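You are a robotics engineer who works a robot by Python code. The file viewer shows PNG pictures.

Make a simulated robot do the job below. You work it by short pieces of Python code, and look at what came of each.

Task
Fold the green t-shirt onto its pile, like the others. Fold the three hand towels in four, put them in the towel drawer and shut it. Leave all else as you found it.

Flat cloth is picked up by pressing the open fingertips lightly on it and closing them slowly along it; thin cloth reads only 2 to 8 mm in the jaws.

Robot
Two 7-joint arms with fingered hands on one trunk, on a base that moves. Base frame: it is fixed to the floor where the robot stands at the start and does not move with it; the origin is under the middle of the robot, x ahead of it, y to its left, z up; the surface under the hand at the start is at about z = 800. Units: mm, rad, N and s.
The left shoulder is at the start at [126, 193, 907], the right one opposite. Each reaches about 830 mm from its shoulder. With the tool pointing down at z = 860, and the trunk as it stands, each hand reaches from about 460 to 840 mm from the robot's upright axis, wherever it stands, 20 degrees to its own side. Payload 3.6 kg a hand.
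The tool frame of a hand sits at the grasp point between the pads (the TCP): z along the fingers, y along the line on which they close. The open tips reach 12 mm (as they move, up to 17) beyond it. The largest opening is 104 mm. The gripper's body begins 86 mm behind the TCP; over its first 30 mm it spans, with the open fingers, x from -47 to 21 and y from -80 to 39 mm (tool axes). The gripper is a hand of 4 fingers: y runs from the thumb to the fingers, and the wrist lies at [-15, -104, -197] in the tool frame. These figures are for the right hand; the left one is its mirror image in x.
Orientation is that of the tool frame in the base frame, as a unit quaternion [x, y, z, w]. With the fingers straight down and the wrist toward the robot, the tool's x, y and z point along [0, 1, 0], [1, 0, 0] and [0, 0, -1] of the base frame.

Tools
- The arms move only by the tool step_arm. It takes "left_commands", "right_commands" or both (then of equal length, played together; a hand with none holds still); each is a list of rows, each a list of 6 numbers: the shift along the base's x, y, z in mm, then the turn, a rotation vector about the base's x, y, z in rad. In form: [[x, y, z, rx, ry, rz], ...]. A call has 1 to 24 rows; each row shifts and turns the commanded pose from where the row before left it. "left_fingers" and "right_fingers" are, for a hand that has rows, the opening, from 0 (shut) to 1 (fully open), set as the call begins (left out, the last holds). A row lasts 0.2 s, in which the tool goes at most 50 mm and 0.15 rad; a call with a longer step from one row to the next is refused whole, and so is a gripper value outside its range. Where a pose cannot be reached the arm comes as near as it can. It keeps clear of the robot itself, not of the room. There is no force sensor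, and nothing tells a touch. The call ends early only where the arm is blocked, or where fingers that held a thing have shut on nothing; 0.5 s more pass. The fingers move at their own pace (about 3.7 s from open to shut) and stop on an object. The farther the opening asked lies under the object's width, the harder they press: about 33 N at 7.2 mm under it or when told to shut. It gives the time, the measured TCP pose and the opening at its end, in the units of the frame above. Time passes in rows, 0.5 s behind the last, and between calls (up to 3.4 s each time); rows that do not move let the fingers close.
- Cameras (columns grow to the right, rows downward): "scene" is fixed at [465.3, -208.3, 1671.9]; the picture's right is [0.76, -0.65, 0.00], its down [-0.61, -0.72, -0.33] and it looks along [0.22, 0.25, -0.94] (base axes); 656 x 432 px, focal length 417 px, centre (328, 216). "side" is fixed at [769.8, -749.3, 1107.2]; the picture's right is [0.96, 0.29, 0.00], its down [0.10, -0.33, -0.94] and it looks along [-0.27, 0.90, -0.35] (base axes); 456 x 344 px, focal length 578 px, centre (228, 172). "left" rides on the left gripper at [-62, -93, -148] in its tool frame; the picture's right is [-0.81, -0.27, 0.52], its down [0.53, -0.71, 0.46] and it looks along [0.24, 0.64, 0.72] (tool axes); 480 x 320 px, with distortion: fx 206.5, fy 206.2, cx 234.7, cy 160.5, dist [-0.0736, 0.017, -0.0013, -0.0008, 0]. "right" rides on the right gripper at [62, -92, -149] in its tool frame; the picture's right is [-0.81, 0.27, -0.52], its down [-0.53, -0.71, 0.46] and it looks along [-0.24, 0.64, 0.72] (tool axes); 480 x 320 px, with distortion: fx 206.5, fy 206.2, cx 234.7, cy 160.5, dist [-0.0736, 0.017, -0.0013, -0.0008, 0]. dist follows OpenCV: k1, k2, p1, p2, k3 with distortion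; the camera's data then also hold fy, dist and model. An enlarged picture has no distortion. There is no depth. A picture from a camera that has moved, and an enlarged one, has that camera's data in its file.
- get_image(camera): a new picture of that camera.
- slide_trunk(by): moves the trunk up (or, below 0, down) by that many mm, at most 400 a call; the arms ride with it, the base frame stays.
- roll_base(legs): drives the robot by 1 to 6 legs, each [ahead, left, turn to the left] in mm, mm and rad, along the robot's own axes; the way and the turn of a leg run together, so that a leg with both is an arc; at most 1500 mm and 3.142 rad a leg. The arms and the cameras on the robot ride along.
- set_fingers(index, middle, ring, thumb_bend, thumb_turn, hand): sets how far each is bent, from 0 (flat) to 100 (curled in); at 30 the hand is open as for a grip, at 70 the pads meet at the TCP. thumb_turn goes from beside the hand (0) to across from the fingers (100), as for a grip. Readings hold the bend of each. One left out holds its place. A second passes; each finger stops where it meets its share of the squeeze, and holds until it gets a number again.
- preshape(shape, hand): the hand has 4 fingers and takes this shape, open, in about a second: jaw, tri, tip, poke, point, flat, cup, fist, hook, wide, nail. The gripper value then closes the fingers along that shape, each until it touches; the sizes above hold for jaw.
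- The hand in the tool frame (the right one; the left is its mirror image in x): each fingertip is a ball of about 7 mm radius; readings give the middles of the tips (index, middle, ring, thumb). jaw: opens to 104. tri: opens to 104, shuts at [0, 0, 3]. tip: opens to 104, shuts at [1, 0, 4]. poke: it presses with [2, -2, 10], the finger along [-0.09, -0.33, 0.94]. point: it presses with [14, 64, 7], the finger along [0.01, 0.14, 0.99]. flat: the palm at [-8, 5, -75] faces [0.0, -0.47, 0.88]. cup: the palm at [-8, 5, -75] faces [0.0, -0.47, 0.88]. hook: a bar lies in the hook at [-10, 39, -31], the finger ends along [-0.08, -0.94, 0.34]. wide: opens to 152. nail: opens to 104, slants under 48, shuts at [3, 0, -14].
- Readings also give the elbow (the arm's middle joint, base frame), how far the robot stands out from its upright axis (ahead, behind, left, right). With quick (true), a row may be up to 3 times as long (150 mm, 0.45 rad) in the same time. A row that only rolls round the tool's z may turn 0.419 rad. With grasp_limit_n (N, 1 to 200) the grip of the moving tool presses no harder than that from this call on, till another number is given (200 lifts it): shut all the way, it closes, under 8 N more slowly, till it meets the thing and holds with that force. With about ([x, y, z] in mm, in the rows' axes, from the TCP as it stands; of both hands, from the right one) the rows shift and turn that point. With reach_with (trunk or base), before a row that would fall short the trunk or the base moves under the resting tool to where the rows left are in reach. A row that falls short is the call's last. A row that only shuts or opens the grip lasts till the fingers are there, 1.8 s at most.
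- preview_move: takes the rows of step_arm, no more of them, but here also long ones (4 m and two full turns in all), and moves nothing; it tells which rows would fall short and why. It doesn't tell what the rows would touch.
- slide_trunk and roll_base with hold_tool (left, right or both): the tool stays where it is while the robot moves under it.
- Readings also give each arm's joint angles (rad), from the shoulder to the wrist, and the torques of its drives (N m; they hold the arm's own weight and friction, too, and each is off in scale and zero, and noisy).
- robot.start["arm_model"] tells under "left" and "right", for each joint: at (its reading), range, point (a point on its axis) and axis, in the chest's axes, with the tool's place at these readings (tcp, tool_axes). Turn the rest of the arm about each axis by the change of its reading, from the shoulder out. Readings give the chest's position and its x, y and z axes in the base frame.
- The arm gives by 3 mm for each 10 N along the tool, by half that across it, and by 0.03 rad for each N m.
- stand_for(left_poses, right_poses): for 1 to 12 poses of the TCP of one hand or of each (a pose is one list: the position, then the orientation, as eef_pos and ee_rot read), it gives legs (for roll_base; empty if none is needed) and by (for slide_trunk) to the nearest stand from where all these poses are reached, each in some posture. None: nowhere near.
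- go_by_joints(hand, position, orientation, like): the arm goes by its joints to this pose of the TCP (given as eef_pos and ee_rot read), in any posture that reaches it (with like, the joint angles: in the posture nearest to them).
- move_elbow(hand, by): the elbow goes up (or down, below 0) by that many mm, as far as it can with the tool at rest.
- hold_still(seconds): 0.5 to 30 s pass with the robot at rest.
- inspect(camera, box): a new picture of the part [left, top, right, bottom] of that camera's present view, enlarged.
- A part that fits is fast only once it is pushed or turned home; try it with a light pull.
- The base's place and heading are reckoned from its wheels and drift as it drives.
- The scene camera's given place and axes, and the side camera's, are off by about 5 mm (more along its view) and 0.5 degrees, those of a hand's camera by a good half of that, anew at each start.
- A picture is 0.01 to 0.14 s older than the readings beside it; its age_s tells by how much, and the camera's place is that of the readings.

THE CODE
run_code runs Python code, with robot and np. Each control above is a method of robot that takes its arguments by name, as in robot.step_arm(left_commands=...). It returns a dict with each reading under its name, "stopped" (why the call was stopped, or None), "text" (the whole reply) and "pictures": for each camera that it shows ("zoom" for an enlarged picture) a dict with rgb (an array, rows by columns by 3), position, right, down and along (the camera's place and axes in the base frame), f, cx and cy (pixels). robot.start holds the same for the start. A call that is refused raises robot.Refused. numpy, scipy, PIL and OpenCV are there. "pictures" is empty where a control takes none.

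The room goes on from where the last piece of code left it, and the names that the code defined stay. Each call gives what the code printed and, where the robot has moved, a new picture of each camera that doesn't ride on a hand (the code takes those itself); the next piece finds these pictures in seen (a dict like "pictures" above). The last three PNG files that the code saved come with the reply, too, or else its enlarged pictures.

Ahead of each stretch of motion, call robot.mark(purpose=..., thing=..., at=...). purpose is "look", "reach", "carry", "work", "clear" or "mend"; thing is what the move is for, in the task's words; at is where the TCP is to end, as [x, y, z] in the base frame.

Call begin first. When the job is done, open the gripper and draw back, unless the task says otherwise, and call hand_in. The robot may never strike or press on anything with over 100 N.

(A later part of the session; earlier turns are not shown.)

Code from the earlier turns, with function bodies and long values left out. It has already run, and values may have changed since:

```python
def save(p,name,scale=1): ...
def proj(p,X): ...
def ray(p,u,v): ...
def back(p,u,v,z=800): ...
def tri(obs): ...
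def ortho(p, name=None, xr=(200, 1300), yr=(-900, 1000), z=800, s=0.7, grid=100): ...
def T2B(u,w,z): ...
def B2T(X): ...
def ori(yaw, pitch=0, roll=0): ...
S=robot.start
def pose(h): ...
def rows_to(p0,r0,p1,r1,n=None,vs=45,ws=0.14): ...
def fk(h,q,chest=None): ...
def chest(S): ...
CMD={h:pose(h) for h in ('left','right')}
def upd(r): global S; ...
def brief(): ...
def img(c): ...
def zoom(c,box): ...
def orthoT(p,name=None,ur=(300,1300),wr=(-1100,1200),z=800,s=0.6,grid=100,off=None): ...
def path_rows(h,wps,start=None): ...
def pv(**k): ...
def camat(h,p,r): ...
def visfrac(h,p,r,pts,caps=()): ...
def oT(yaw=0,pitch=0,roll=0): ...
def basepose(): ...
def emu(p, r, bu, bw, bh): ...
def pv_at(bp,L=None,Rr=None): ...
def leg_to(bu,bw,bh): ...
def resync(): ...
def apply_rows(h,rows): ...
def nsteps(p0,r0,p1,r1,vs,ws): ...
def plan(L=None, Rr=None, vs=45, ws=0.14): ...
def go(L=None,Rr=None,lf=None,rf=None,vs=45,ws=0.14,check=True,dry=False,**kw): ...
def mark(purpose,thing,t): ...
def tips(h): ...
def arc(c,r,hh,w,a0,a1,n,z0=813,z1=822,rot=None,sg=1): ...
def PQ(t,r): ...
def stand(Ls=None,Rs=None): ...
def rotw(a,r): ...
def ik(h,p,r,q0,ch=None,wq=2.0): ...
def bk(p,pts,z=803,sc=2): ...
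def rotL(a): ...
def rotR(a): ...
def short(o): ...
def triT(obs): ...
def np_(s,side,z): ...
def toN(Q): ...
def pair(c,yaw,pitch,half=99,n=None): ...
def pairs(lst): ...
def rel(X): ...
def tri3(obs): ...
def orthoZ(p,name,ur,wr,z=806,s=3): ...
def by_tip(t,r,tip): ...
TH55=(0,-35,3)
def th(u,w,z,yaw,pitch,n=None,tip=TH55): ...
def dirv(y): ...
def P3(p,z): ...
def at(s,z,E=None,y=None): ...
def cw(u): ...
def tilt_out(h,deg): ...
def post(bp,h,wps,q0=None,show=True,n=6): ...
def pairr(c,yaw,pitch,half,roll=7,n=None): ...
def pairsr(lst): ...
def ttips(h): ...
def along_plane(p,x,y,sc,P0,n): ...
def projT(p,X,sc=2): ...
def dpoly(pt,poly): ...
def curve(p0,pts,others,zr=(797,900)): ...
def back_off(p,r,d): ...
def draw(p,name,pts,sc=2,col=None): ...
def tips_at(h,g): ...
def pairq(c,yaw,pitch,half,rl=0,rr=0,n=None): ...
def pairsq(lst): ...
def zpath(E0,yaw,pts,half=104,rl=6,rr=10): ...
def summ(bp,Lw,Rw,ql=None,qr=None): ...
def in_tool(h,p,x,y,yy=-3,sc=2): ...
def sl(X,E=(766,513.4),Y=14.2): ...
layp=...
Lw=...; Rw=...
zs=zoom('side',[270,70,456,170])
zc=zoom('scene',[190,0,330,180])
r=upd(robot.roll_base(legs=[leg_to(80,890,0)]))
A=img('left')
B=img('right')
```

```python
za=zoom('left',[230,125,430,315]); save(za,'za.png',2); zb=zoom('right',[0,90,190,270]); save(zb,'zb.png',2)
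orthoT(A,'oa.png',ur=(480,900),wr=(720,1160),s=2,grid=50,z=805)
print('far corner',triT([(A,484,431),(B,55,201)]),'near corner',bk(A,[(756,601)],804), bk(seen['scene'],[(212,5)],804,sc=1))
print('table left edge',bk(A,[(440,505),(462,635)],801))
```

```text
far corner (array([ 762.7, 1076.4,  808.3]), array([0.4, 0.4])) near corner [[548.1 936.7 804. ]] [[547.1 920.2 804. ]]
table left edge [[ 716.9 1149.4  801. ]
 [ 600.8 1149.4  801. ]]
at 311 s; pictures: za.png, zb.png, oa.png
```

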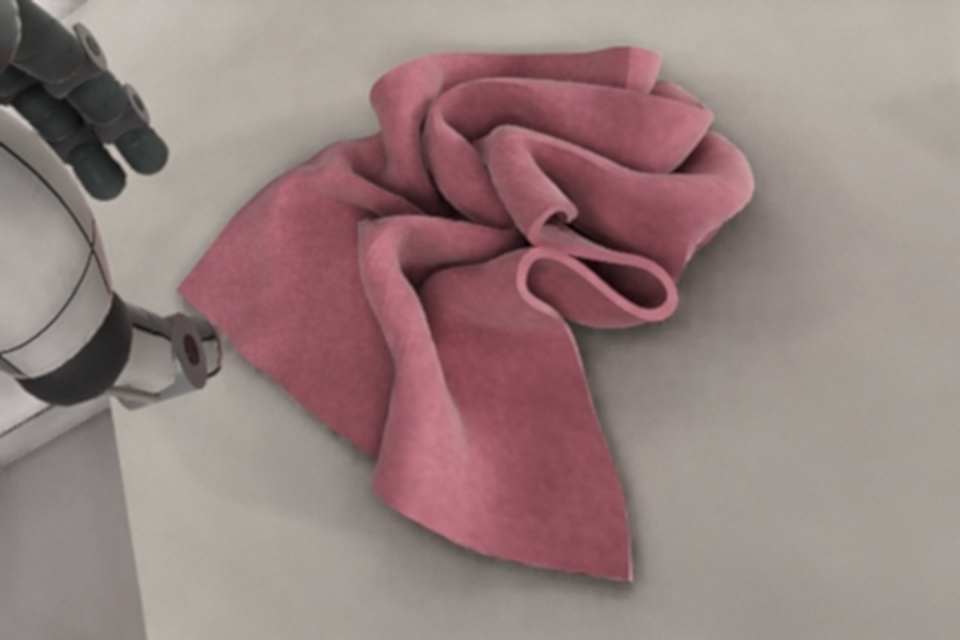

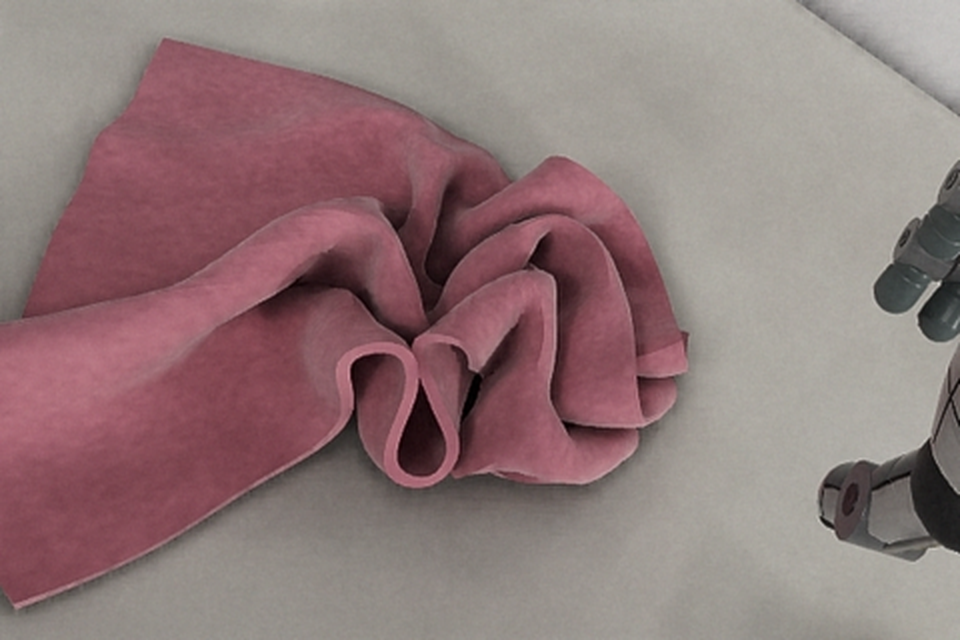

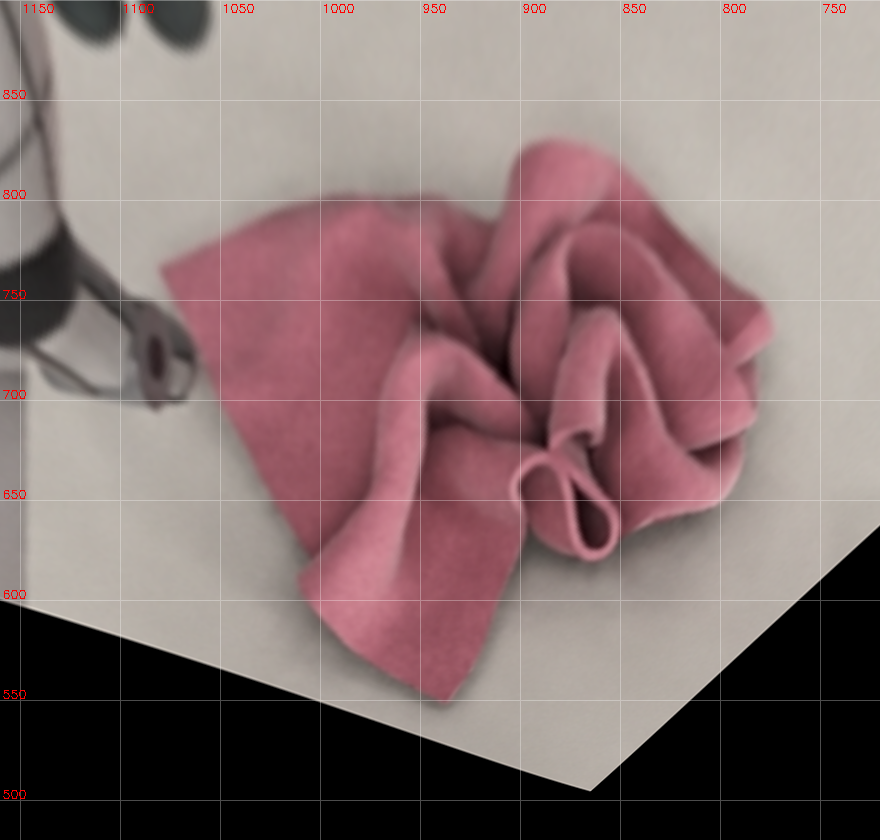

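```python
print('ridge',triT([(za,375,487),(zb,0,325)]),triT([(za,360,222),(zb,380,200)]),triT([(za,632,580),(zb,15,607)]),triT([(za,540,250),(zb,385,345)]))
print('table front',bk(B,[(0,640)],801))
Lp=[th(757,1026,850,-15,35),th(757,1026,809.5,-15,35),th(600,1050,809.5,-5,38),th(413,1050,809.5,0,42)]
Rp=[th(598,940,850,20,38),th(598,940,809.5,20,38),th(520,860,809.5,10,40),th(413,811,809.5,0,42)]
Lg=[((365,1048,830),oT(0,55)),((385,1048,800),oT(0,62))];Rg=[((365,812,830),oT(0,55)),((385,812,800),oT(0,62))]
for b in [(-40,930,0),(-70,930,0),(-100,930,0)]:
    print(b,short(pv_at(b,[(T2B(*w[0]),w[1]) for w in Lp+Lg],[(T2B(*w[0]),w[1]) for w in Rp+Rg]))); post(b,'left',Lp+Lg); post(b,'right',Rp+Rg)
```

```text
ridge (array([ 619.9, 1013.6,  790.8]), array([4.6, 4.6])) (array([729.1, 951.8, 819.1]), array([0.2, 0.2])) (array([550. , 936.7, 793.9]), array([0.3, 0.3])) (array([641.9, 893.1, 865.3]), array([0.3, 0.3]))
table front [[508.3 885.7 801. ]]
(-40, 930, 0) ['ok']
   l [ 783. 1019.  873.] res 0.0 q [ 1.79  0.31 -1.29  0.81  0.45 -0.29  0.81] marg 0.71 elbz 1014
   l [ 783. 1019.  832.] res 0.0 q [ 1.72  0.25 -1.26  0.68  0.38 -0.19  0.82] marg 0.64 elbz 996
   l [ 626. 1048.  833.] res 0.0 q [ 1.21  0.6  -0.91  1.75 -0.22 -0.84  1.14] marg 0.77 elbz 905
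   l [ 437. 1050.  835.] res 0.0 q [ 0.75  0.77 -0.93  2.37 -0.68 -1.23  1.28] marg 0.14 elbz 877
   l [ 365 1048  830] res 0.0 q [ 0.5   0.82 -1.07  2.37 -1.3  -1.23  1.55] marg 0.14 elbz 877
   l [ 385 1048  800] res 0.0 q [ 0.54  0.76 -1.1   2.14 -1.49 -1.21  1.78] marg 0.37 elbz 866
   r [622. 949. 874.] res 0.0 q [ 1.84  0.51 -1.65  1.69 -0.09 -0.85  1.59] marg 0.83 elbz 1025
   r [622. 949. 833.] res 0.0 q [ 1.75  0.48 -1.65  1.61 -0.21 -0.81  1.65] marg 0.88 elbz 1001
   r [545. 864. 834.] res 0.0 q [ 1.64  0.74 -1.66  2.02 -0.36 -1.14  1.7 ] marg 0.49 elbz 991
   r [437. 811. 835.] res 0.0 q [ 1.47  0.89 -1.73  2.37 -0.59 -1.55  1.71] marg 0.14 elbz 971
   r [365 812 830] res 0.0 q [ 1.28  0.85 -1.92  2.37 -1.13 -1.74  1.74] marg 0.14 elbz 933
   r [385 812 800] res 0.0 q [ 1.25  0.79 -1.93  2.14 -1.24 -1.73  1.89] marg 0.27 elbz 919
(-70, 930, 0) ['left :row 1, 2 (row 1: the arm is stretched; short by 6.0 mm and 0.017 rad; another posture of the arm reaches the l']
   l [ 783. 1019.  873.] res 1.6 q [ 1.82  0.06 -0.97  0.31  1.25 -0.19 -0.34] marg 0.27 elbz 1030
   l [ 783. 1019.  832.] res 10.5 q [ 1.76 -0.   -0.7   0.19  1.53 -0.14 -0.91] marg 0.16 elbz 1018
   l [ 626. 1048.  833.] res 0.2 q [ 0.94 -0.07 -0.06  1.62 -0.01 -0.69 -0.04] marg 0.33 elbz 831
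   l [ 437. 1050.  835.] res 0.0 q [ 0.3  -0.17 -0.12  2.29 -0.19 -0.66 -0.03] marg 0.22 elbz 806
   l [ 365 1048  830] res 0.0 q [-0.05 -0.16 -0.15  2.33 -0.21 -0.12 -0.01] marg 0.19 elbz 842
   l [ 385 1048  800] res 0.0 q [ 0.02 -0.17 -0.1   2.1  -0.19  0.17  0.  ] marg 0.23 elbz 832
   r [622. 949. 874.] res 0.0 q [ 1.84  0.46 -1.62  1.55 -0.07 -0.75  1.56] marg 0.86 elbz 1024
   r [622. 949. 833.] res 0.0 q [ 1.75  0.43 -1.61  1.47 -0.19 -0.71  1.62] marg 0.84 elbz 999
   r [545. 864. 834.] res 0.0 q [ 1.64  0.71 -1.6   1.91 -0.33 -1.05  1.67] marg 0.60 elbz 988
   r [437. 811. 835.] res 0.0 q [ 1.47  0.87 -1.66  2.29 -0.53 -1.46  1.7 ] marg 0.22 elbz 971
   r [365 812 830] res 0.0 q [ 1.28  0.86 -1.82  2.32 -1.06 -1.65  1.76] marg 0.19 elbz 936
   r [385 812 800] res 0.0 q [ 1.25  0.79 -1.84  2.09 -1.19 -1.65  1.91] marg 0.36 elbz 921
(-100, 930, 0) ['left :row 1, 2 (row 1: the arm is stretched; short by 33.0 mm and 0.052 rad; another posture of the arm reaches the ']
   l [ 783. 1019.  873.] res 28.1 q [ 1.84  0.   -0.85  0.2   1.34 -0.15 -0.55] marg 0.17 elbz 1038
   l [ 783. 1019.  832.] res 38.0 q [ 1.77 -0.02 -0.63  0.19  1.39 -0.11 -0.84] marg 0.16 elbz 1020
   l [ 626. 1048.  833.] res 114.0 q [ 1.76  0.01 -0.31  0.03  1.78 -0.28 -1.48] marg 0.00 elbz 1024
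   l [ 437. 1050.  835.] res 217.6 q [ 1.17 -0.09  1.51  0.03  1.57 -1.56 -3.  ] marg 0.00 elbz 854
   l [ 365 1048  830] res 216.2 q [ 1.03 -0.11  1.55  0.03  1.57 -1.88 -3.  ] marg 0.00 elbz 830
   l [ 385 1048  800] res 199.3 q [ 1.92 -0.4   2.57  1.86  0.3  -2.01 -2.49] marg 0.00 elbz 1024
   r [622. 949. 874.] res 0.0 q [ 1.84  0.41 -1.59  1.4  -0.05 -0.65  1.52] marg 0.81 elbz 1023
   r [622. 949. 833.] res 0.0 q [ 1.75  0.37 -1.57  1.32 -0.18 -0.61  1.59] marg 0.78 elbz 996
   r [545. 864. 834.] res 0.0 q [ 1.63  0.67 -1.55  1.8  -0.3  -0.97  1.64] marg 0.72 elbz 983
   r [437. 811. 835.] res 0.0 q [ 1.47  0.85 -1.58  2.2  -0.49 -1.38  1.68] marg 0.31 elbz 969
   r [365 812 830] res 0.0 q [ 1.28  0.86 -1.73  2.27 -1.   -1.56  1.77] marg 0.25 elbz 937
   r [385 812 800] res 0.0 q [ 1.25  0.79 -1.75  2.04 -1.15 -1.55  1.92] marg 0.45 elbz 920
at 311 s; pictures: scene, side
```

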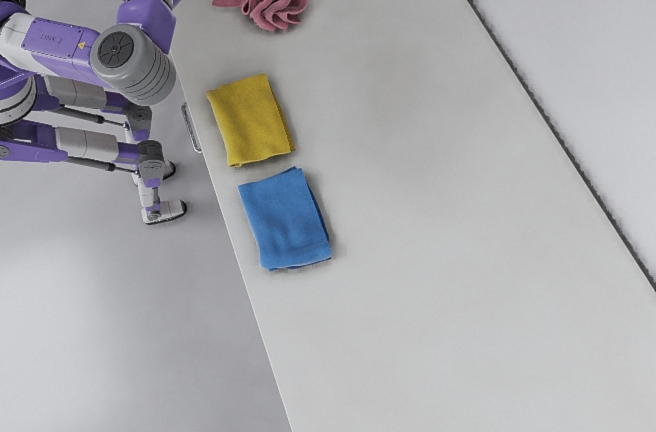

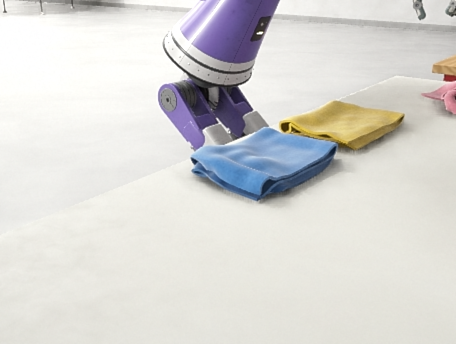

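```python
for z in (760,800,840,880): print(z,bk(zs,[(800,70)],z)[0],bk(A,[(305,435),(286,635)],z))
Lp=[th(757,1026,850,-15,25),th(757,1026,809.5,-15,25),th(735,1045,809.5,-12,25),th(660,1058,809.5,-6,26),th(570,1055,809.5,0,28)]
Rp=[th(598,940,850,15,32),th(598,940,809.5,15,32),th(575,880,809.5,10,30),th(570,840,809.5,5,29),th(570,815,809.5,0,28)]
b=basepose(); _,ql=post(b,'left',Lp); _,qr=post(b,'right',Rp)
print([B2T(x).round() for x in fk('left',ql,chest(S))[2]]); print([B2T(x).round() for x in fk('right',qr,chest(S))[2]])
print(TH55)
```

```text
760 [ 358.7 1592.7  760. ] [[ 989.3 1427.5  760. ]
 [ 685.8 1424.8  760. ]]
800 [ 429.7 1357.3  800. ] [[ 938.6 1375.3  800. ]
 [ 666.9 1372.8  800. ]]
840 [ 500.7 1121.8  840. ] [[ 887.8 1323.1  840. ]
 [ 648.1 1320.9  840. ]]
880 [571.7 886.3 880. ] [[ 837.  1270.9  880. ]
 [ 629.3 1269.   880. ]]
   l [ 786. 1018.  868.] res 0.0 q [ 1.67  0.73 -1.23  1.57  0.5  -0.71  0.86] marg 0.95 elbz 1007
   l [ 786. 1018.  827.] res 0.0 q [ 1.59  0.71 -1.23  1.51  0.41 -0.64  0.9 ] marg 1.00 elbz 987
   l [ 765. 1039.  827.] res 0.0 q [ 1.53  0.78 -1.19  1.63  0.33 -0.71  0.98] marg 0.88 elbz 983
   l [ 690. 1055.  828.] res 0.0 q [ 1.36  0.93 -1.12  1.98  0.12 -0.93  1.2 ] marg 0.54 elbz 975
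   l [ 599. 1055.  829.] res 0.0 q [ 1.18  1.03 -1.12  2.32 -0.13 -1.22  1.39] marg 0.20 elbz 968
   r [625. 947. 871.] res 0.0 q [ 1.93  0.37 -1.8   2.04  0.03 -1.4   1.7 ] marg 0.47 elbz 1042
   r [625. 947. 831.] res 0.0 q [ 1.86  0.36 -1.85  1.98 -0.06 -1.36  1.74] marg 0.54 elbz 1020
   r [603. 885. 830.] res 0.0 q [ 1.85  0.51 -1.87  2.15 -0.06 -1.46  1.76] marg 0.37 elbz 1023
   r [599. 843. 829.] res 0.0 q [ 1.85  0.61 -1.88  2.21 -0.06 -1.51  1.78] marg 0.30 elbz 1026
   r [599. 815. 829.] res 0.0 q [ 1.85  0.65 -1.86  2.23 -0.03 -1.56  1.8 ] marg 0.28 elbz 1027
[array([ 164., 1006., 1110.]), array([ 165., 1074., 1110.]), array([ 193., 1154., 1071.]), array([ 283., 1327.,  968.]), array([ 340., 1251.,  952.]), array([ 415., 1070.,  954.]), array([ 465., 1070.,  930.])]
[array([ 163.,  757., 1110.]), array([ 162.,  689., 1110.]), array([ 233.,  632., 1089.]), array([ 413.,  520., 1028.]), array([431., 609., 995.]), array([415., 800., 954.]), array([465., 800., 930.])]
(0, -35, 3)
at 311 s; pictures: none, as the robot has not moved
```

```python
mark('reach','pink hand towel',(690,983,828))
go([Lp[0]],[Rp[0]],lf=0.53,rf=0.53)
A=img('left'); B=img('right')
draw(A,'l.png',[((757,1026,805),'red'),((598,940,805),'blue')]); draw(B,'r.png',[((757,1026,805),'red'),((598,940,805),'blue')])
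print(np.round(tips('left')),np.round(tips('right')))
```

```text
left at [ 785.9 1018.9  867.5] err [-0.5  0.8 -0. ] ang 0.2 open 53.8
right at [624.2 947.6 871.1] err [-1.   0.4  0. ] ang 0.2 open 53.5
[[ 816. 1005.  879.]
 [ 820. 1022.  879.]
 [ 823. 1037.  883.]
 [ 756. 1027.  850.]] [[653. 962. 886.]
 [657. 945. 885.]
 [660. 930. 890.]
 [598. 940. 850.]]
at 313 s; pictures: scene, side, l.png, r.png
```

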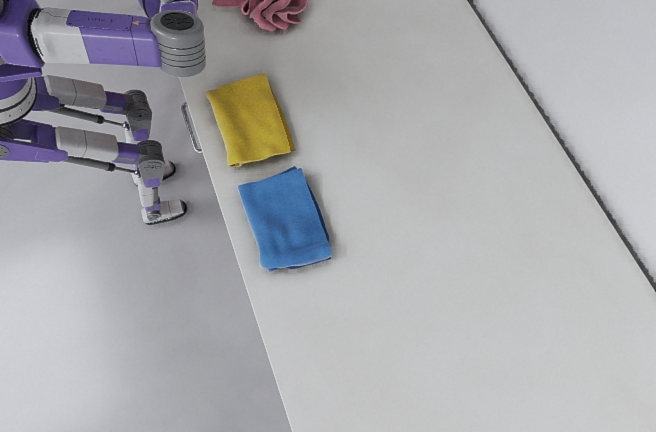

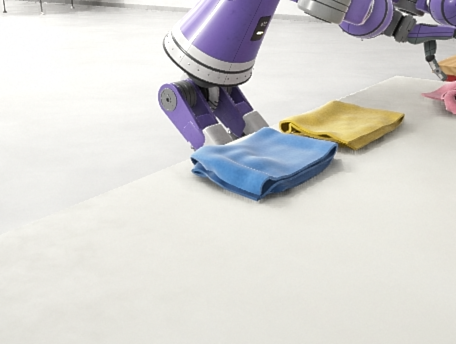

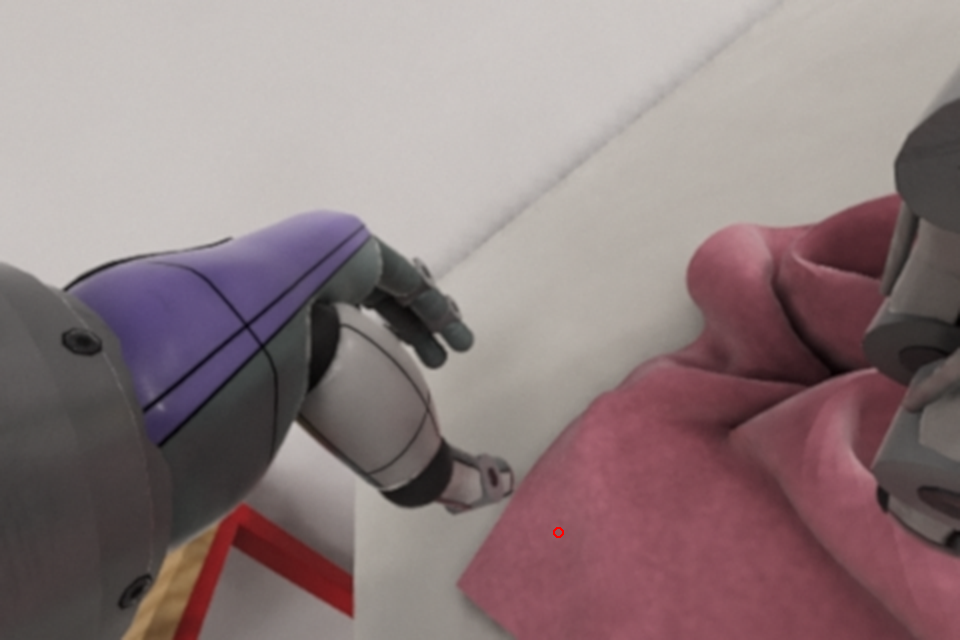

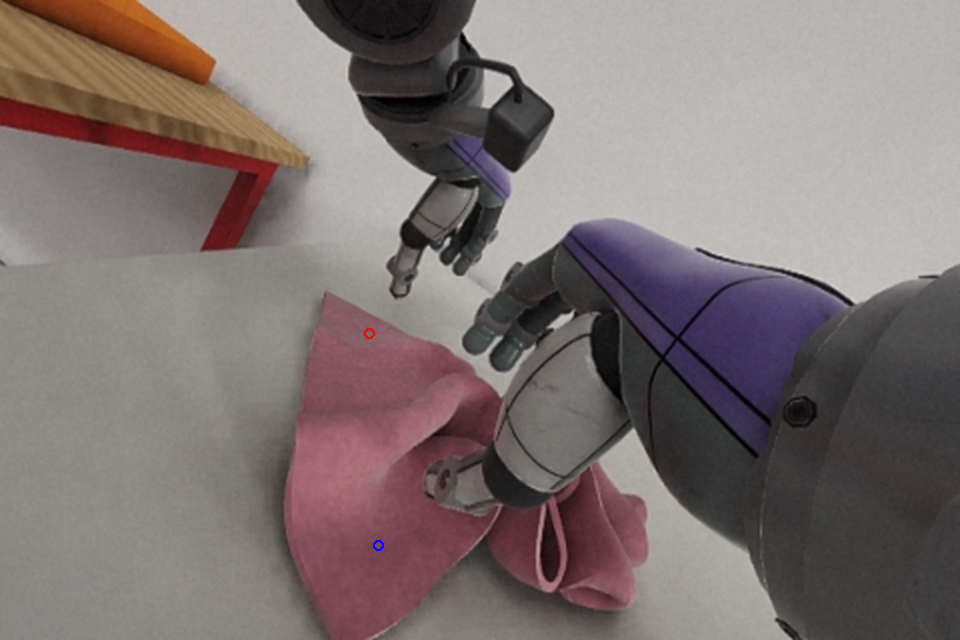

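```python
print('P2',triT([(A,458,583),(B,326,292)]),'edges near P1',bk(B,[(333,638),(372,638),(440,585),(305,590)],804))
go([Lp[1]+(3,)],[Rp[1]+(3,)])
print(np.round(tips('left')[3],1),np.round(tips('right')[3],1))
```

```text
P2 (array([ 765.7, 1078.5,  805.7]), array([1.1, 1.1])) edges near P1 [[552.5 938.6 804. ]
 [560.6 926.1 804. ]
 [598.4 907.1 804. ]
 [560.  955.4 804. ]]
left at [ 786.3 1018.4  828.9] err [-0.1  0.3  1.9] ang 0.1 open 53.8
right at [624.6 948.1 832.8] err [-0.5  0.8  2.2] ang 0.2 open 52.8
[ 756.8 1026.2  811.4] [598.5 941.2 811.9]
at 314 s; pictures: scene, side
```

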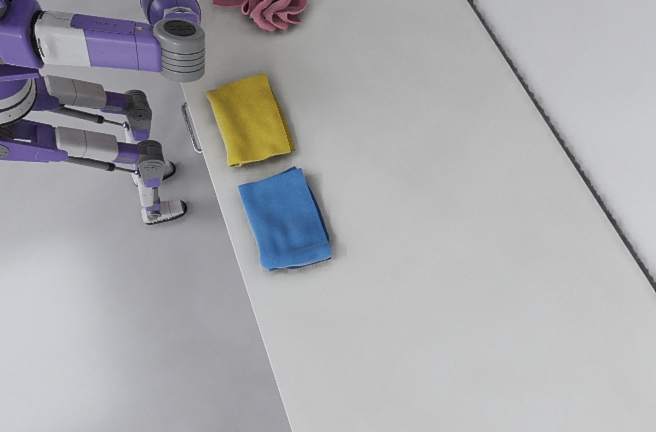

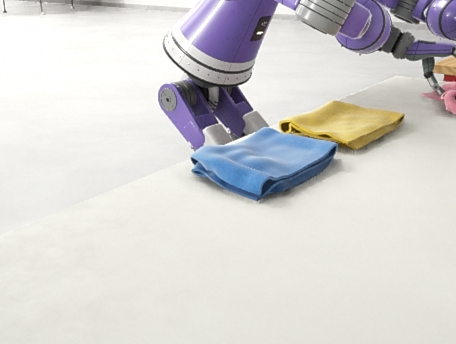

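```python
mark('work','pink hand towel',(599,935,829))
go([w+(4,) for w in Lp[2:]],[w+(4,) for w in Rp[2:]],vs=30); brief()
print(np.round(tips('left')[3],1),np.round(tips('right')[3],1))
A=img('left'); save(A,'l.png',2); B=img('right'); save(B,'r.png',2)
```

```text
left at [ 600.1 1054.8  831.1] err [ 0.6 -0.2  2.5] ang 0.3 open 56.0
right at [599.4 817.2 832.3] err [-0.1  2.2  3.7] ang 0.2 open 57.8
left T [ 600.1 1054.8  831.1] B [916.4, 795.6, 831.1] open 56.0 q [ 1.17  1.03 -1.1   2.32 -0.12 -1.22  1.38] elb [ 282. 1327.  967.]
right T [599.4 817.2 832.3] B [836.8, 571.7, 832.3] open 57.8 q [ 1.85  0.65 -1.86  2.24 -0.02 -1.56  1.8 ] elb [ 414.  521. 1030.]
base [373.9, 803.7, -0.343] chest [430.8, 783.6, 1120.6] [0.7979, -0.2865, -0.5304] trunk [-342.0, 194.0] out [560.0, 280.0, 520.0, 430.0] clock 316.9
[ 569.2 1054.3  811.2] [570.1 816.8 811.9]
at 317 s; pictures: scene, side, l.png, r.png
```

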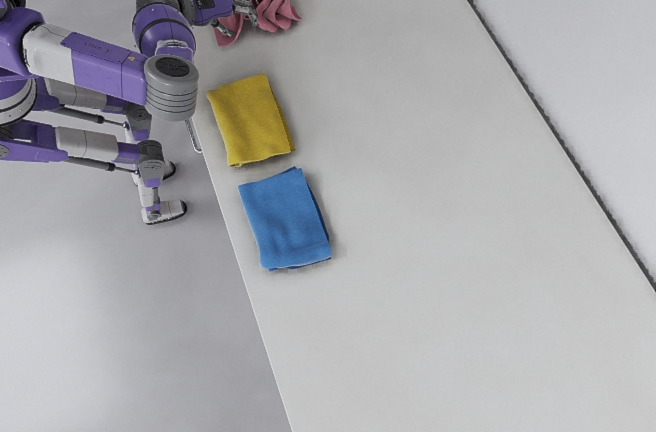

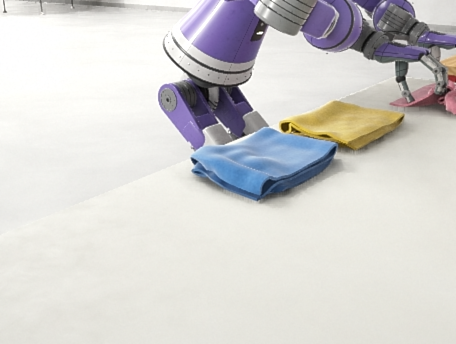

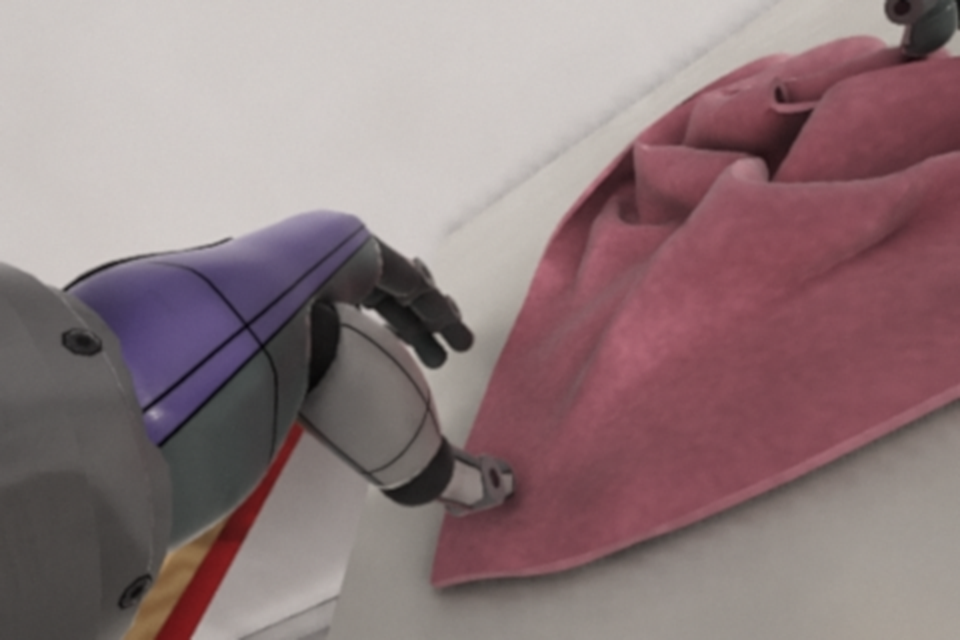

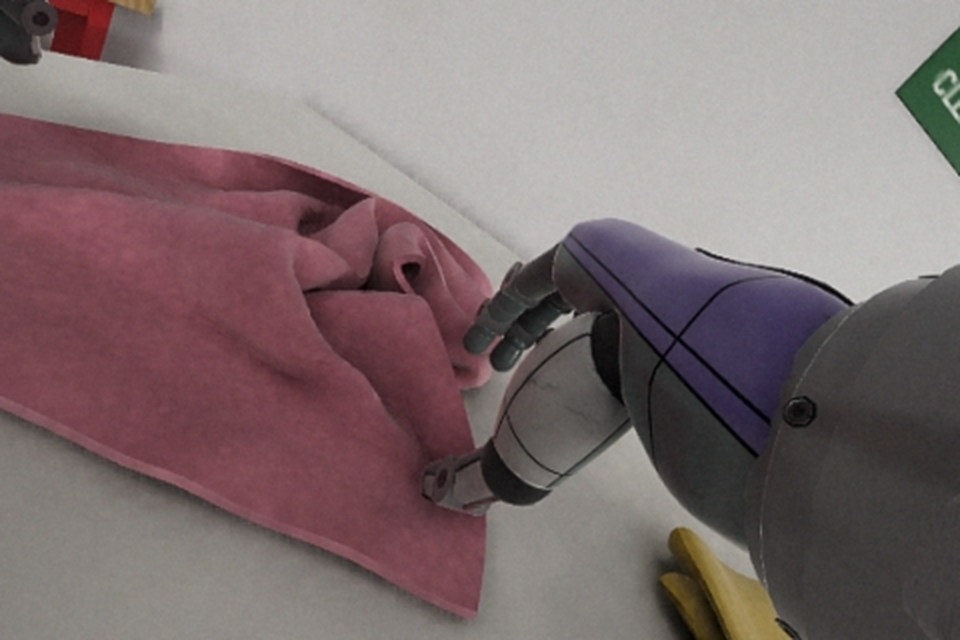

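```python
zc=zoom('scene',[150,0,300,110]); save(zc,'zc.png',2)
print('L corner',bk(A,[(432,585)],805),'R corner',bk(B,[(476,615)],805),'edge',bk(A,[(600,556),(780,480),(955,395)],805),bk(B,[(10,408),(200,494),(340,548)],805))
sc=seen['scene']; print('scene corner',bk(sc,[(218,47)],805,sc=1),'table edge',bk(sc,[(203,155),(238,268),(291,430)],801,sc=1))
```

```text
L corner [[ 541.9 1091.1  805. ]] R corner [[527.1 792.2 805. ]] edge [[ 526.8 1026.9  805. ]
 [ 525.   973.6  805. ]
 [ 525.2  928.8  805. ]] [[525.2 936.4 805. ]
 [526.7 886.6 805. ]
 [529.8 843.7 805. ]]
scene corner [[522.9 778.4 805. ]] table edge [[ 402.7  493.2  801. ]
 [ 399.7  206.4  801. ]
 [ 401.3 -125.3  801. ]]
at 317 s; pictures: zc.png
```

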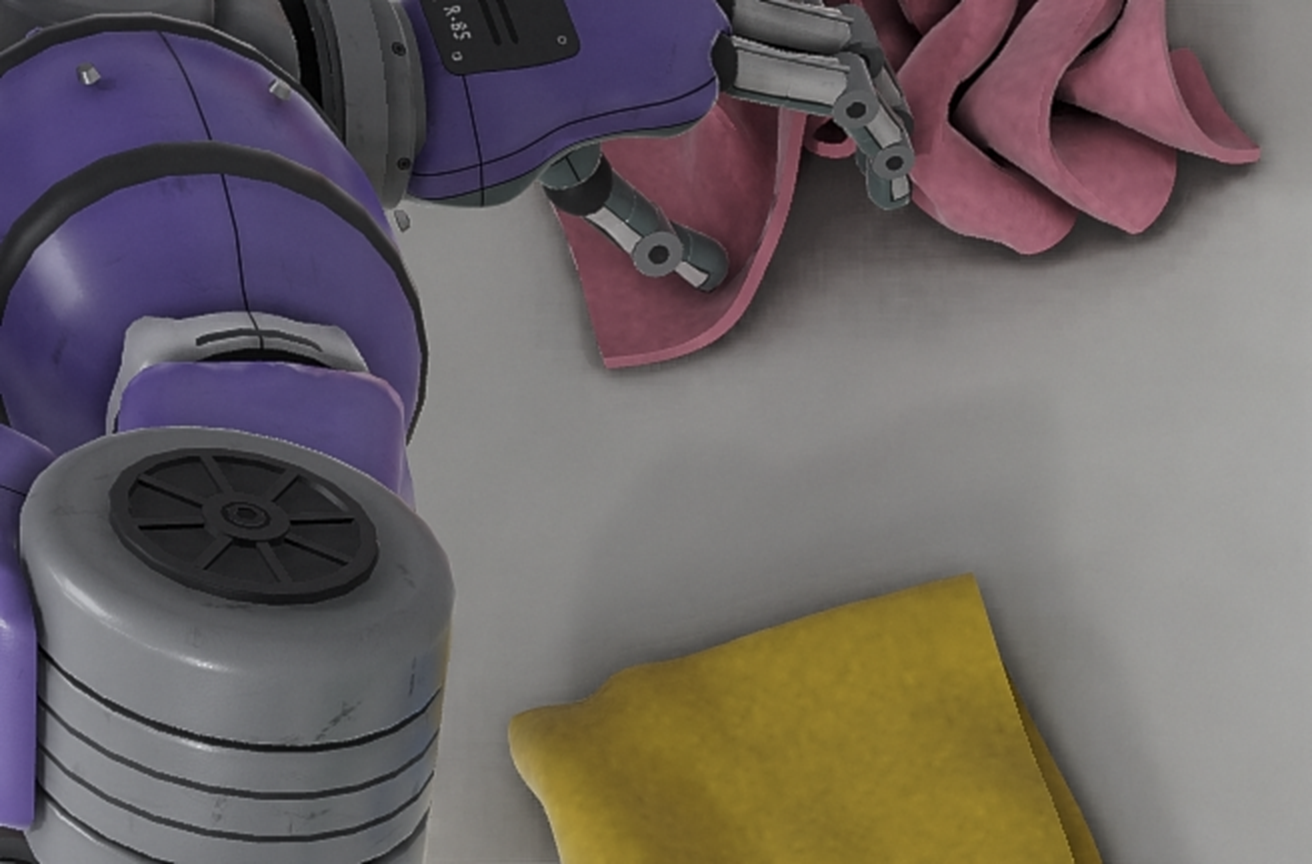

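```python
mark('work','pink hand towel',(449,935,829))
cz={h:CMD[h] for h in CMD}
r=upd(robot.roll_base(legs=[[-150,0,0]])); print(r['stopped']); resync(); print(basepose()); brief()
print(np.round(tips('left')[3],1),np.round(tips('right')[3],1))
A=img('left'); save(A,'l.png',2); B=img('right'); save(B,'r.png',2)
zc=zoom('scene',[120,0,300,110]); save(zc,'zc.png',2)
```

```text
None
(np.float64(-67.68766258319711), np.float64(884.644555928551), np.float64(-0.2524523729872392))
left T [ 448.3 1054.2  831.2] B [773.0, 845.4, 831.2] open 56.8 q [ 1.17  1.03 -1.1   2.32 -0.11 -1.23  1.38] elb [ 133. 1327.  967.]
right T [448.6 815.4 831.7] B [694.0, 620.1, 831.7] open 55.5 q [ 1.85  0.65 -1.86  2.24 -0.02 -1.56  1.79] elb [ 263.  520. 1030.]
base [230.0, 856.9, -0.343] chest [288.9, 833.6, 1120.6] [0.7976, -0.2873, -0.5304] trunk [-342.0, 194.0] out [560.0, 280.0, 520.0, 430.0] clock 319.1
[ 417.  1055.   811.6] [416.9 814.7 812.9]
at 319 s; pictures: scene, side, l.png, r.png, zc.png
```

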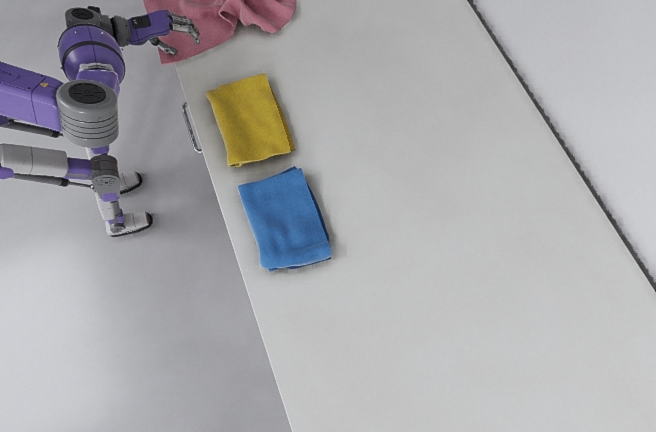

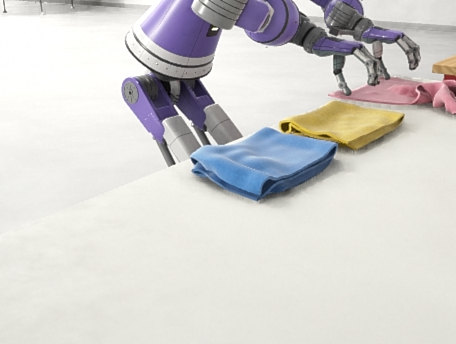

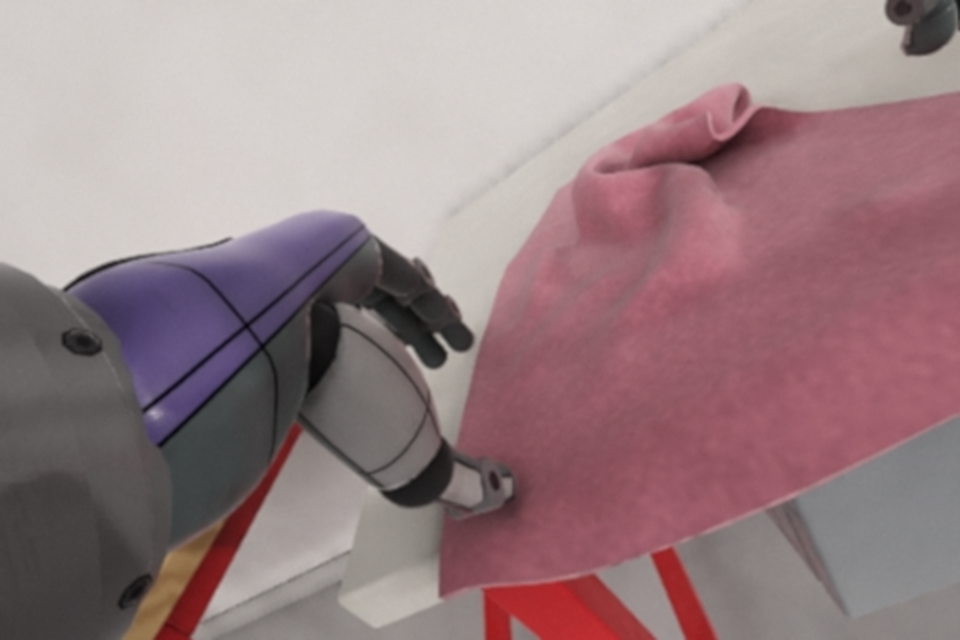

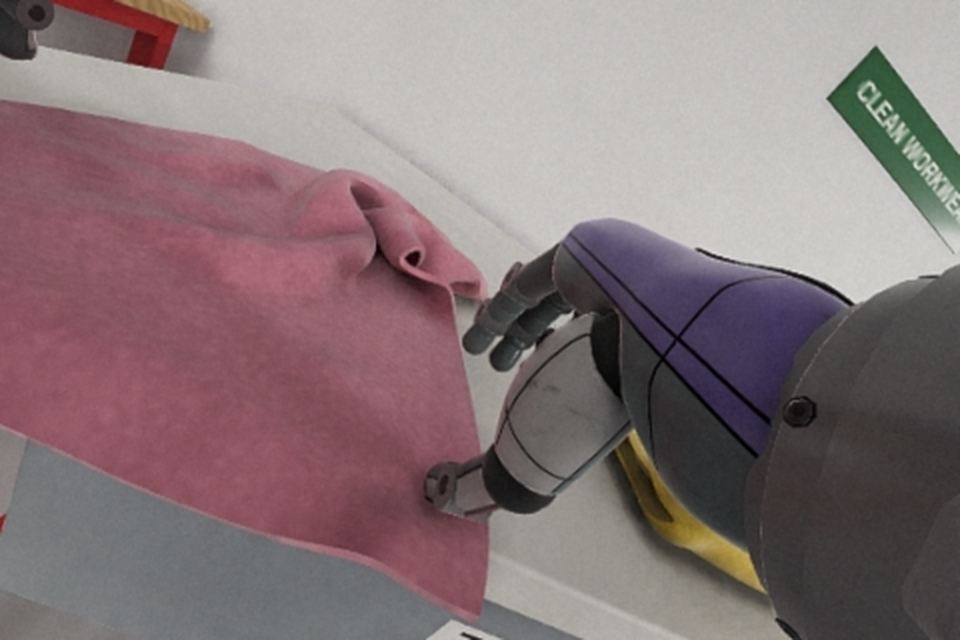

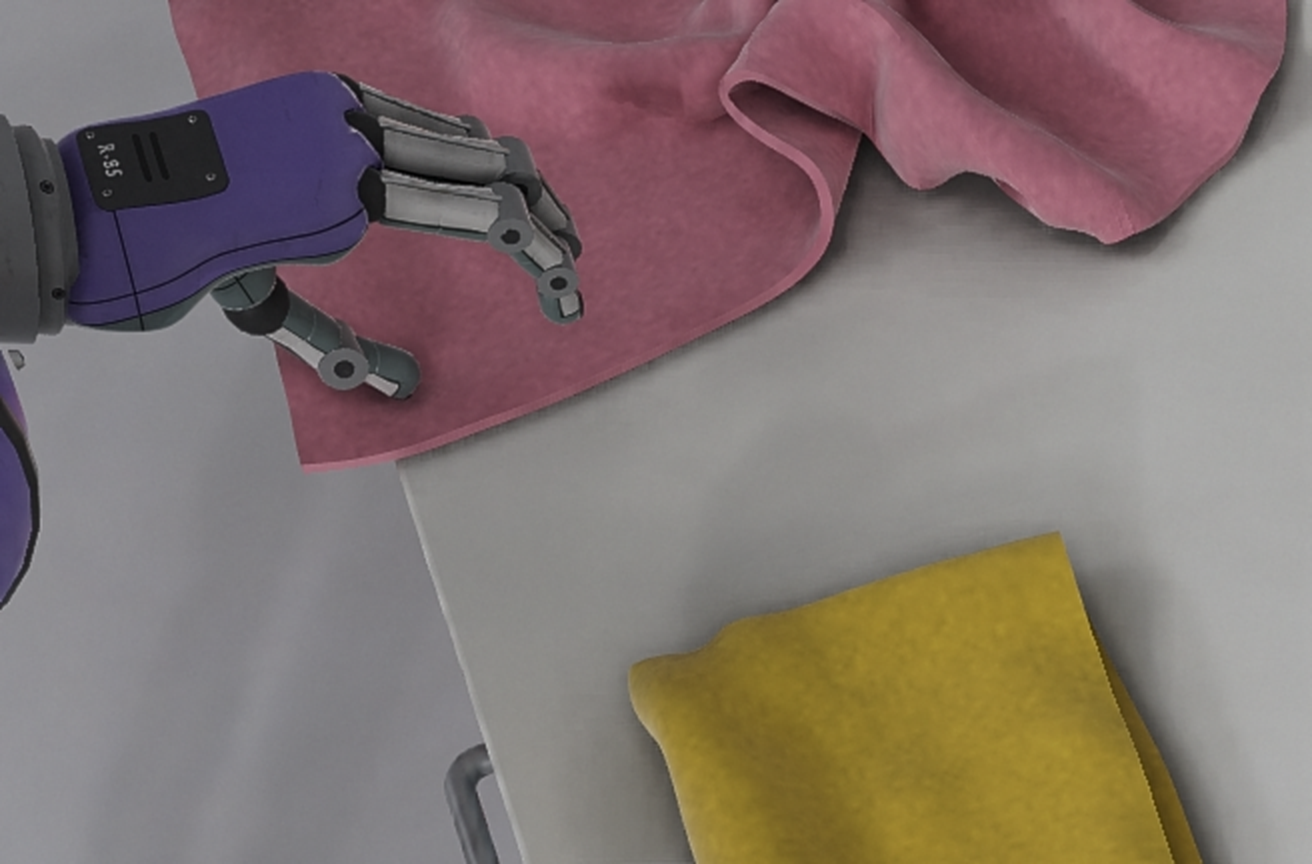

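```python
print('table edge',bk(B,[(492,552),(660,627)],801),bk(A,[(338,600),(436,560)],801))
for z in (805,798,790): print(z,'Lc',bk(A,[(440,596)],z)[0],'Rc',bk(B,[(478,618)],z)[0],'scene',bk(zc,[(301,466)],z)[0],'edge',bk(A,[(560,580),(700,535),(900,440)],z)[:,:2].tolist(),bk(B,[(25,435),(200,512),(340,552)],z)[:,:2].tolist())
print('scene table edge',bk(zc,[(398,462),(490,750)],801))
print('table underside', along_plane(A,375,628,2,(406,1000,800),(1,0,0)),along_plane(B,492,588,2,(406,1000,800),(1,0,0)))
print('drawer left edge', along_plane(A,795,500,2,(410,1000,800),(1,0,0)),along_plane(A,848,615,2,(410,1000,800),(1,0,0)),along_plane(B,27,437,2,(410,1000,800),(1,0,0)),along_plane(B,0,535,2,(410,1000,800),(1,0,0)))
print('leg', along_plane(A,530,620,2,(450,1000,800),(1,0,0)),along_plane(A,600,580,2,(450,1000,800),(1,0,0)))
```

```text
table edge [[406.3 780.  801. ]
 [407.2 677.5 801. ]] [[ 405.9 1149.   801. ]
 [ 403.8 1093.4  801. ]]
805 Lc [ 385. 1087.  805.] Rc [375.1 790.6 805. ] scene [374.2 779.1 805. ] edge [[373.5, 1040.6], [369.1, 998.2], [369.4, 945.0]] [[369.4, 926.7], [370.8, 882.4], [377.3, 842.2]]
798 Lc [ 390.3 1092.7  798. ] Rc [379.9 785.3 798. ] scene [373.1 785.7 798. ] edge [[378.1, 1043.6], [373.4, 998.5], [373.8, 942.1]] [[373.8, 929.7], [375.3, 882.7], [382.2, 840.1]]
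790 Lc [ 396.4 1099.3  790. ] Rc [385.4 779.3 790. ] scene [371.8 793.3 790. ] edge [[383.4, 1046.9], [378.5, 998.9], [378.8, 938.8]] [[378.9, 933.2], [380.5, 883.1], [387.8, 837.6]]
scene table edge [[405.5 772.3 801. ]
 [405.1 645.7 801. ]]
table underside [ 406.  1150.7  774.3] [406.  765.4 782. ]
drawer left edge [410.  961.6 734.3] [410.  961.6 628.4] [410.  953.6 740.2] [410.  953.5 670.7]
leg [ 450.  1126.1  663.5] [ 450.  1069.5  674.5]
at 319 s; pictures: none, as the robot has not moved
```

```python
T35=(0,-26,3)
def tw(u,w,z,p,n,tip=T35): return by_tip((u,w,z),oT(0,p),tip)+(n,)
def edgepath(w,du=0): return [tw(412,w,828,34,2,(0,-33,3)),tw(362+du,w,822,50,3,(0,-28,3)),tw(354+du,w,786,58,3),((387+du,w,806),oT(0,60),3)]
Lw=edgepath(1059,1);Rw=edgepath(817,0)
b=basepose(); _,ql=post(b,'left',Lw); _,qr=post(b,'right',Rw)
print([B2T(x).round() for x in fk('left',ql,chest(S))[2]]); print([B2T(x).round() for x in fk('right',qr,chest(S))[2]])
if go(Lw,Rw,dry=True):
    mark('reach','pink hand towel',(387,938,806)); go(Lw,Rw,lf=0.35,rf=0.35); brief()
    print(np.round(tips('left')),np.round(tips('right')))
    A=img('left'); save(A,'l.png',2); B=img('right'); save(B,'r.png',2)
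    zs=zoom('side',[290,40,456,140]); save(zs,'zs.png',2)
```

```text
l [ 438. 1059.  849.] res 0.0 q [ 1.11  1.07 -1.11  2.39 -0.28 -1.23  1.45] marg 0.12 elbz 970
   l [ 379. 1059.  845.] res 0.0 q [ 0.84  1.11 -1.23  2.44 -0.96 -1.3   1.7 ] marg 0.08 elbz 956
   l [ 366. 1059.  810.] res 0.0 q [ 0.76  1.04 -1.3   2.25 -1.29 -1.33  1.89] marg 0.27 elbz 932
   l [ 388 1059  806] res 0.0 q [ 0.79  1.   -1.29  2.17 -1.3  -1.31  1.93] marg 0.34 elbz 925
   r [438. 817. 849.] res 0.0 q [ 1.84  0.64 -1.9   2.3  -0.15 -1.66  1.81] marg 0.21 elbz 1025
   r [378. 817. 845.] res 0.0 q [ 1.69  0.56 -2.13  2.35 -0.68 -1.97  1.84] marg 0.04 elbz 978
   r [365. 817. 810.] res 0.0 q [ 1.56  0.51 -2.2   2.17 -0.93 -2.01  1.89] marg 0.00 elbz 941
   r [387 817 806] res 0.0 q [ 1.57  0.51 -2.19  2.09 -0.92 -1.96  1.94] marg 0.05 elbz 945
[array([  13., 1007., 1110.]), array([  14., 1075., 1110.]), array([  26., 1154., 1061.]), array([  67., 1323.,  926.]), array([ 106., 1251.,  874.]), array([ 165., 1074.,  814.]), array([ 220., 1074.,  821.])]
[array([  12.,  758., 1110.]), array([  11.,  690., 1110.]), array([  80.,  643., 1067.]), array([242., 556., 945.]), array([230., 633., 888.]), array([164., 802., 814.]), array([219., 802., 821.])]
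11 ['every row is in reach']
left at [ 388.3 1059.   805.9] err [ 0.3  0.  -0.1] ang 0.2 open 36.5
right at [386.5 817.5 806.4] err [-0.5  0.5  0.4] ang 0.2 open 36.0
left T [ 388.3 1059.   805.9] B [718.0, 869.9, 805.9] open 36.5 q [ 0.77  1.   -1.26  2.17 -1.3  -1.29  1.92] elb [  64. 1322.  925.]
right T [386.5 817.5 806.4] B [636.1, 642.7, 806.4] open 36.0 q [ 1.3   0.62 -1.88  2.09 -1.1  -1.74  1.79] elb [187. 529. 906.]
base [229.9, 857.0, -0.343] chest [289.4, 833.6, 1120.9] [0.7974, -0.2873, -0.5307] trunk [-342.0, 194.0] out [480.0, 280.0, 510.0, 420.0] clock 322.4
[[ 404. 1053.  826.]
 [ 404. 1071.  827.]
 [ 402. 1086.  828.]
 [ 378. 1059.  781.]] [[402. 824. 827.]
 [402. 806. 827.]
 [399. 791. 829.]
 [377. 817. 782.]]
at 322 s; pictures: scene, side, l.png, r.png, zs.png
```

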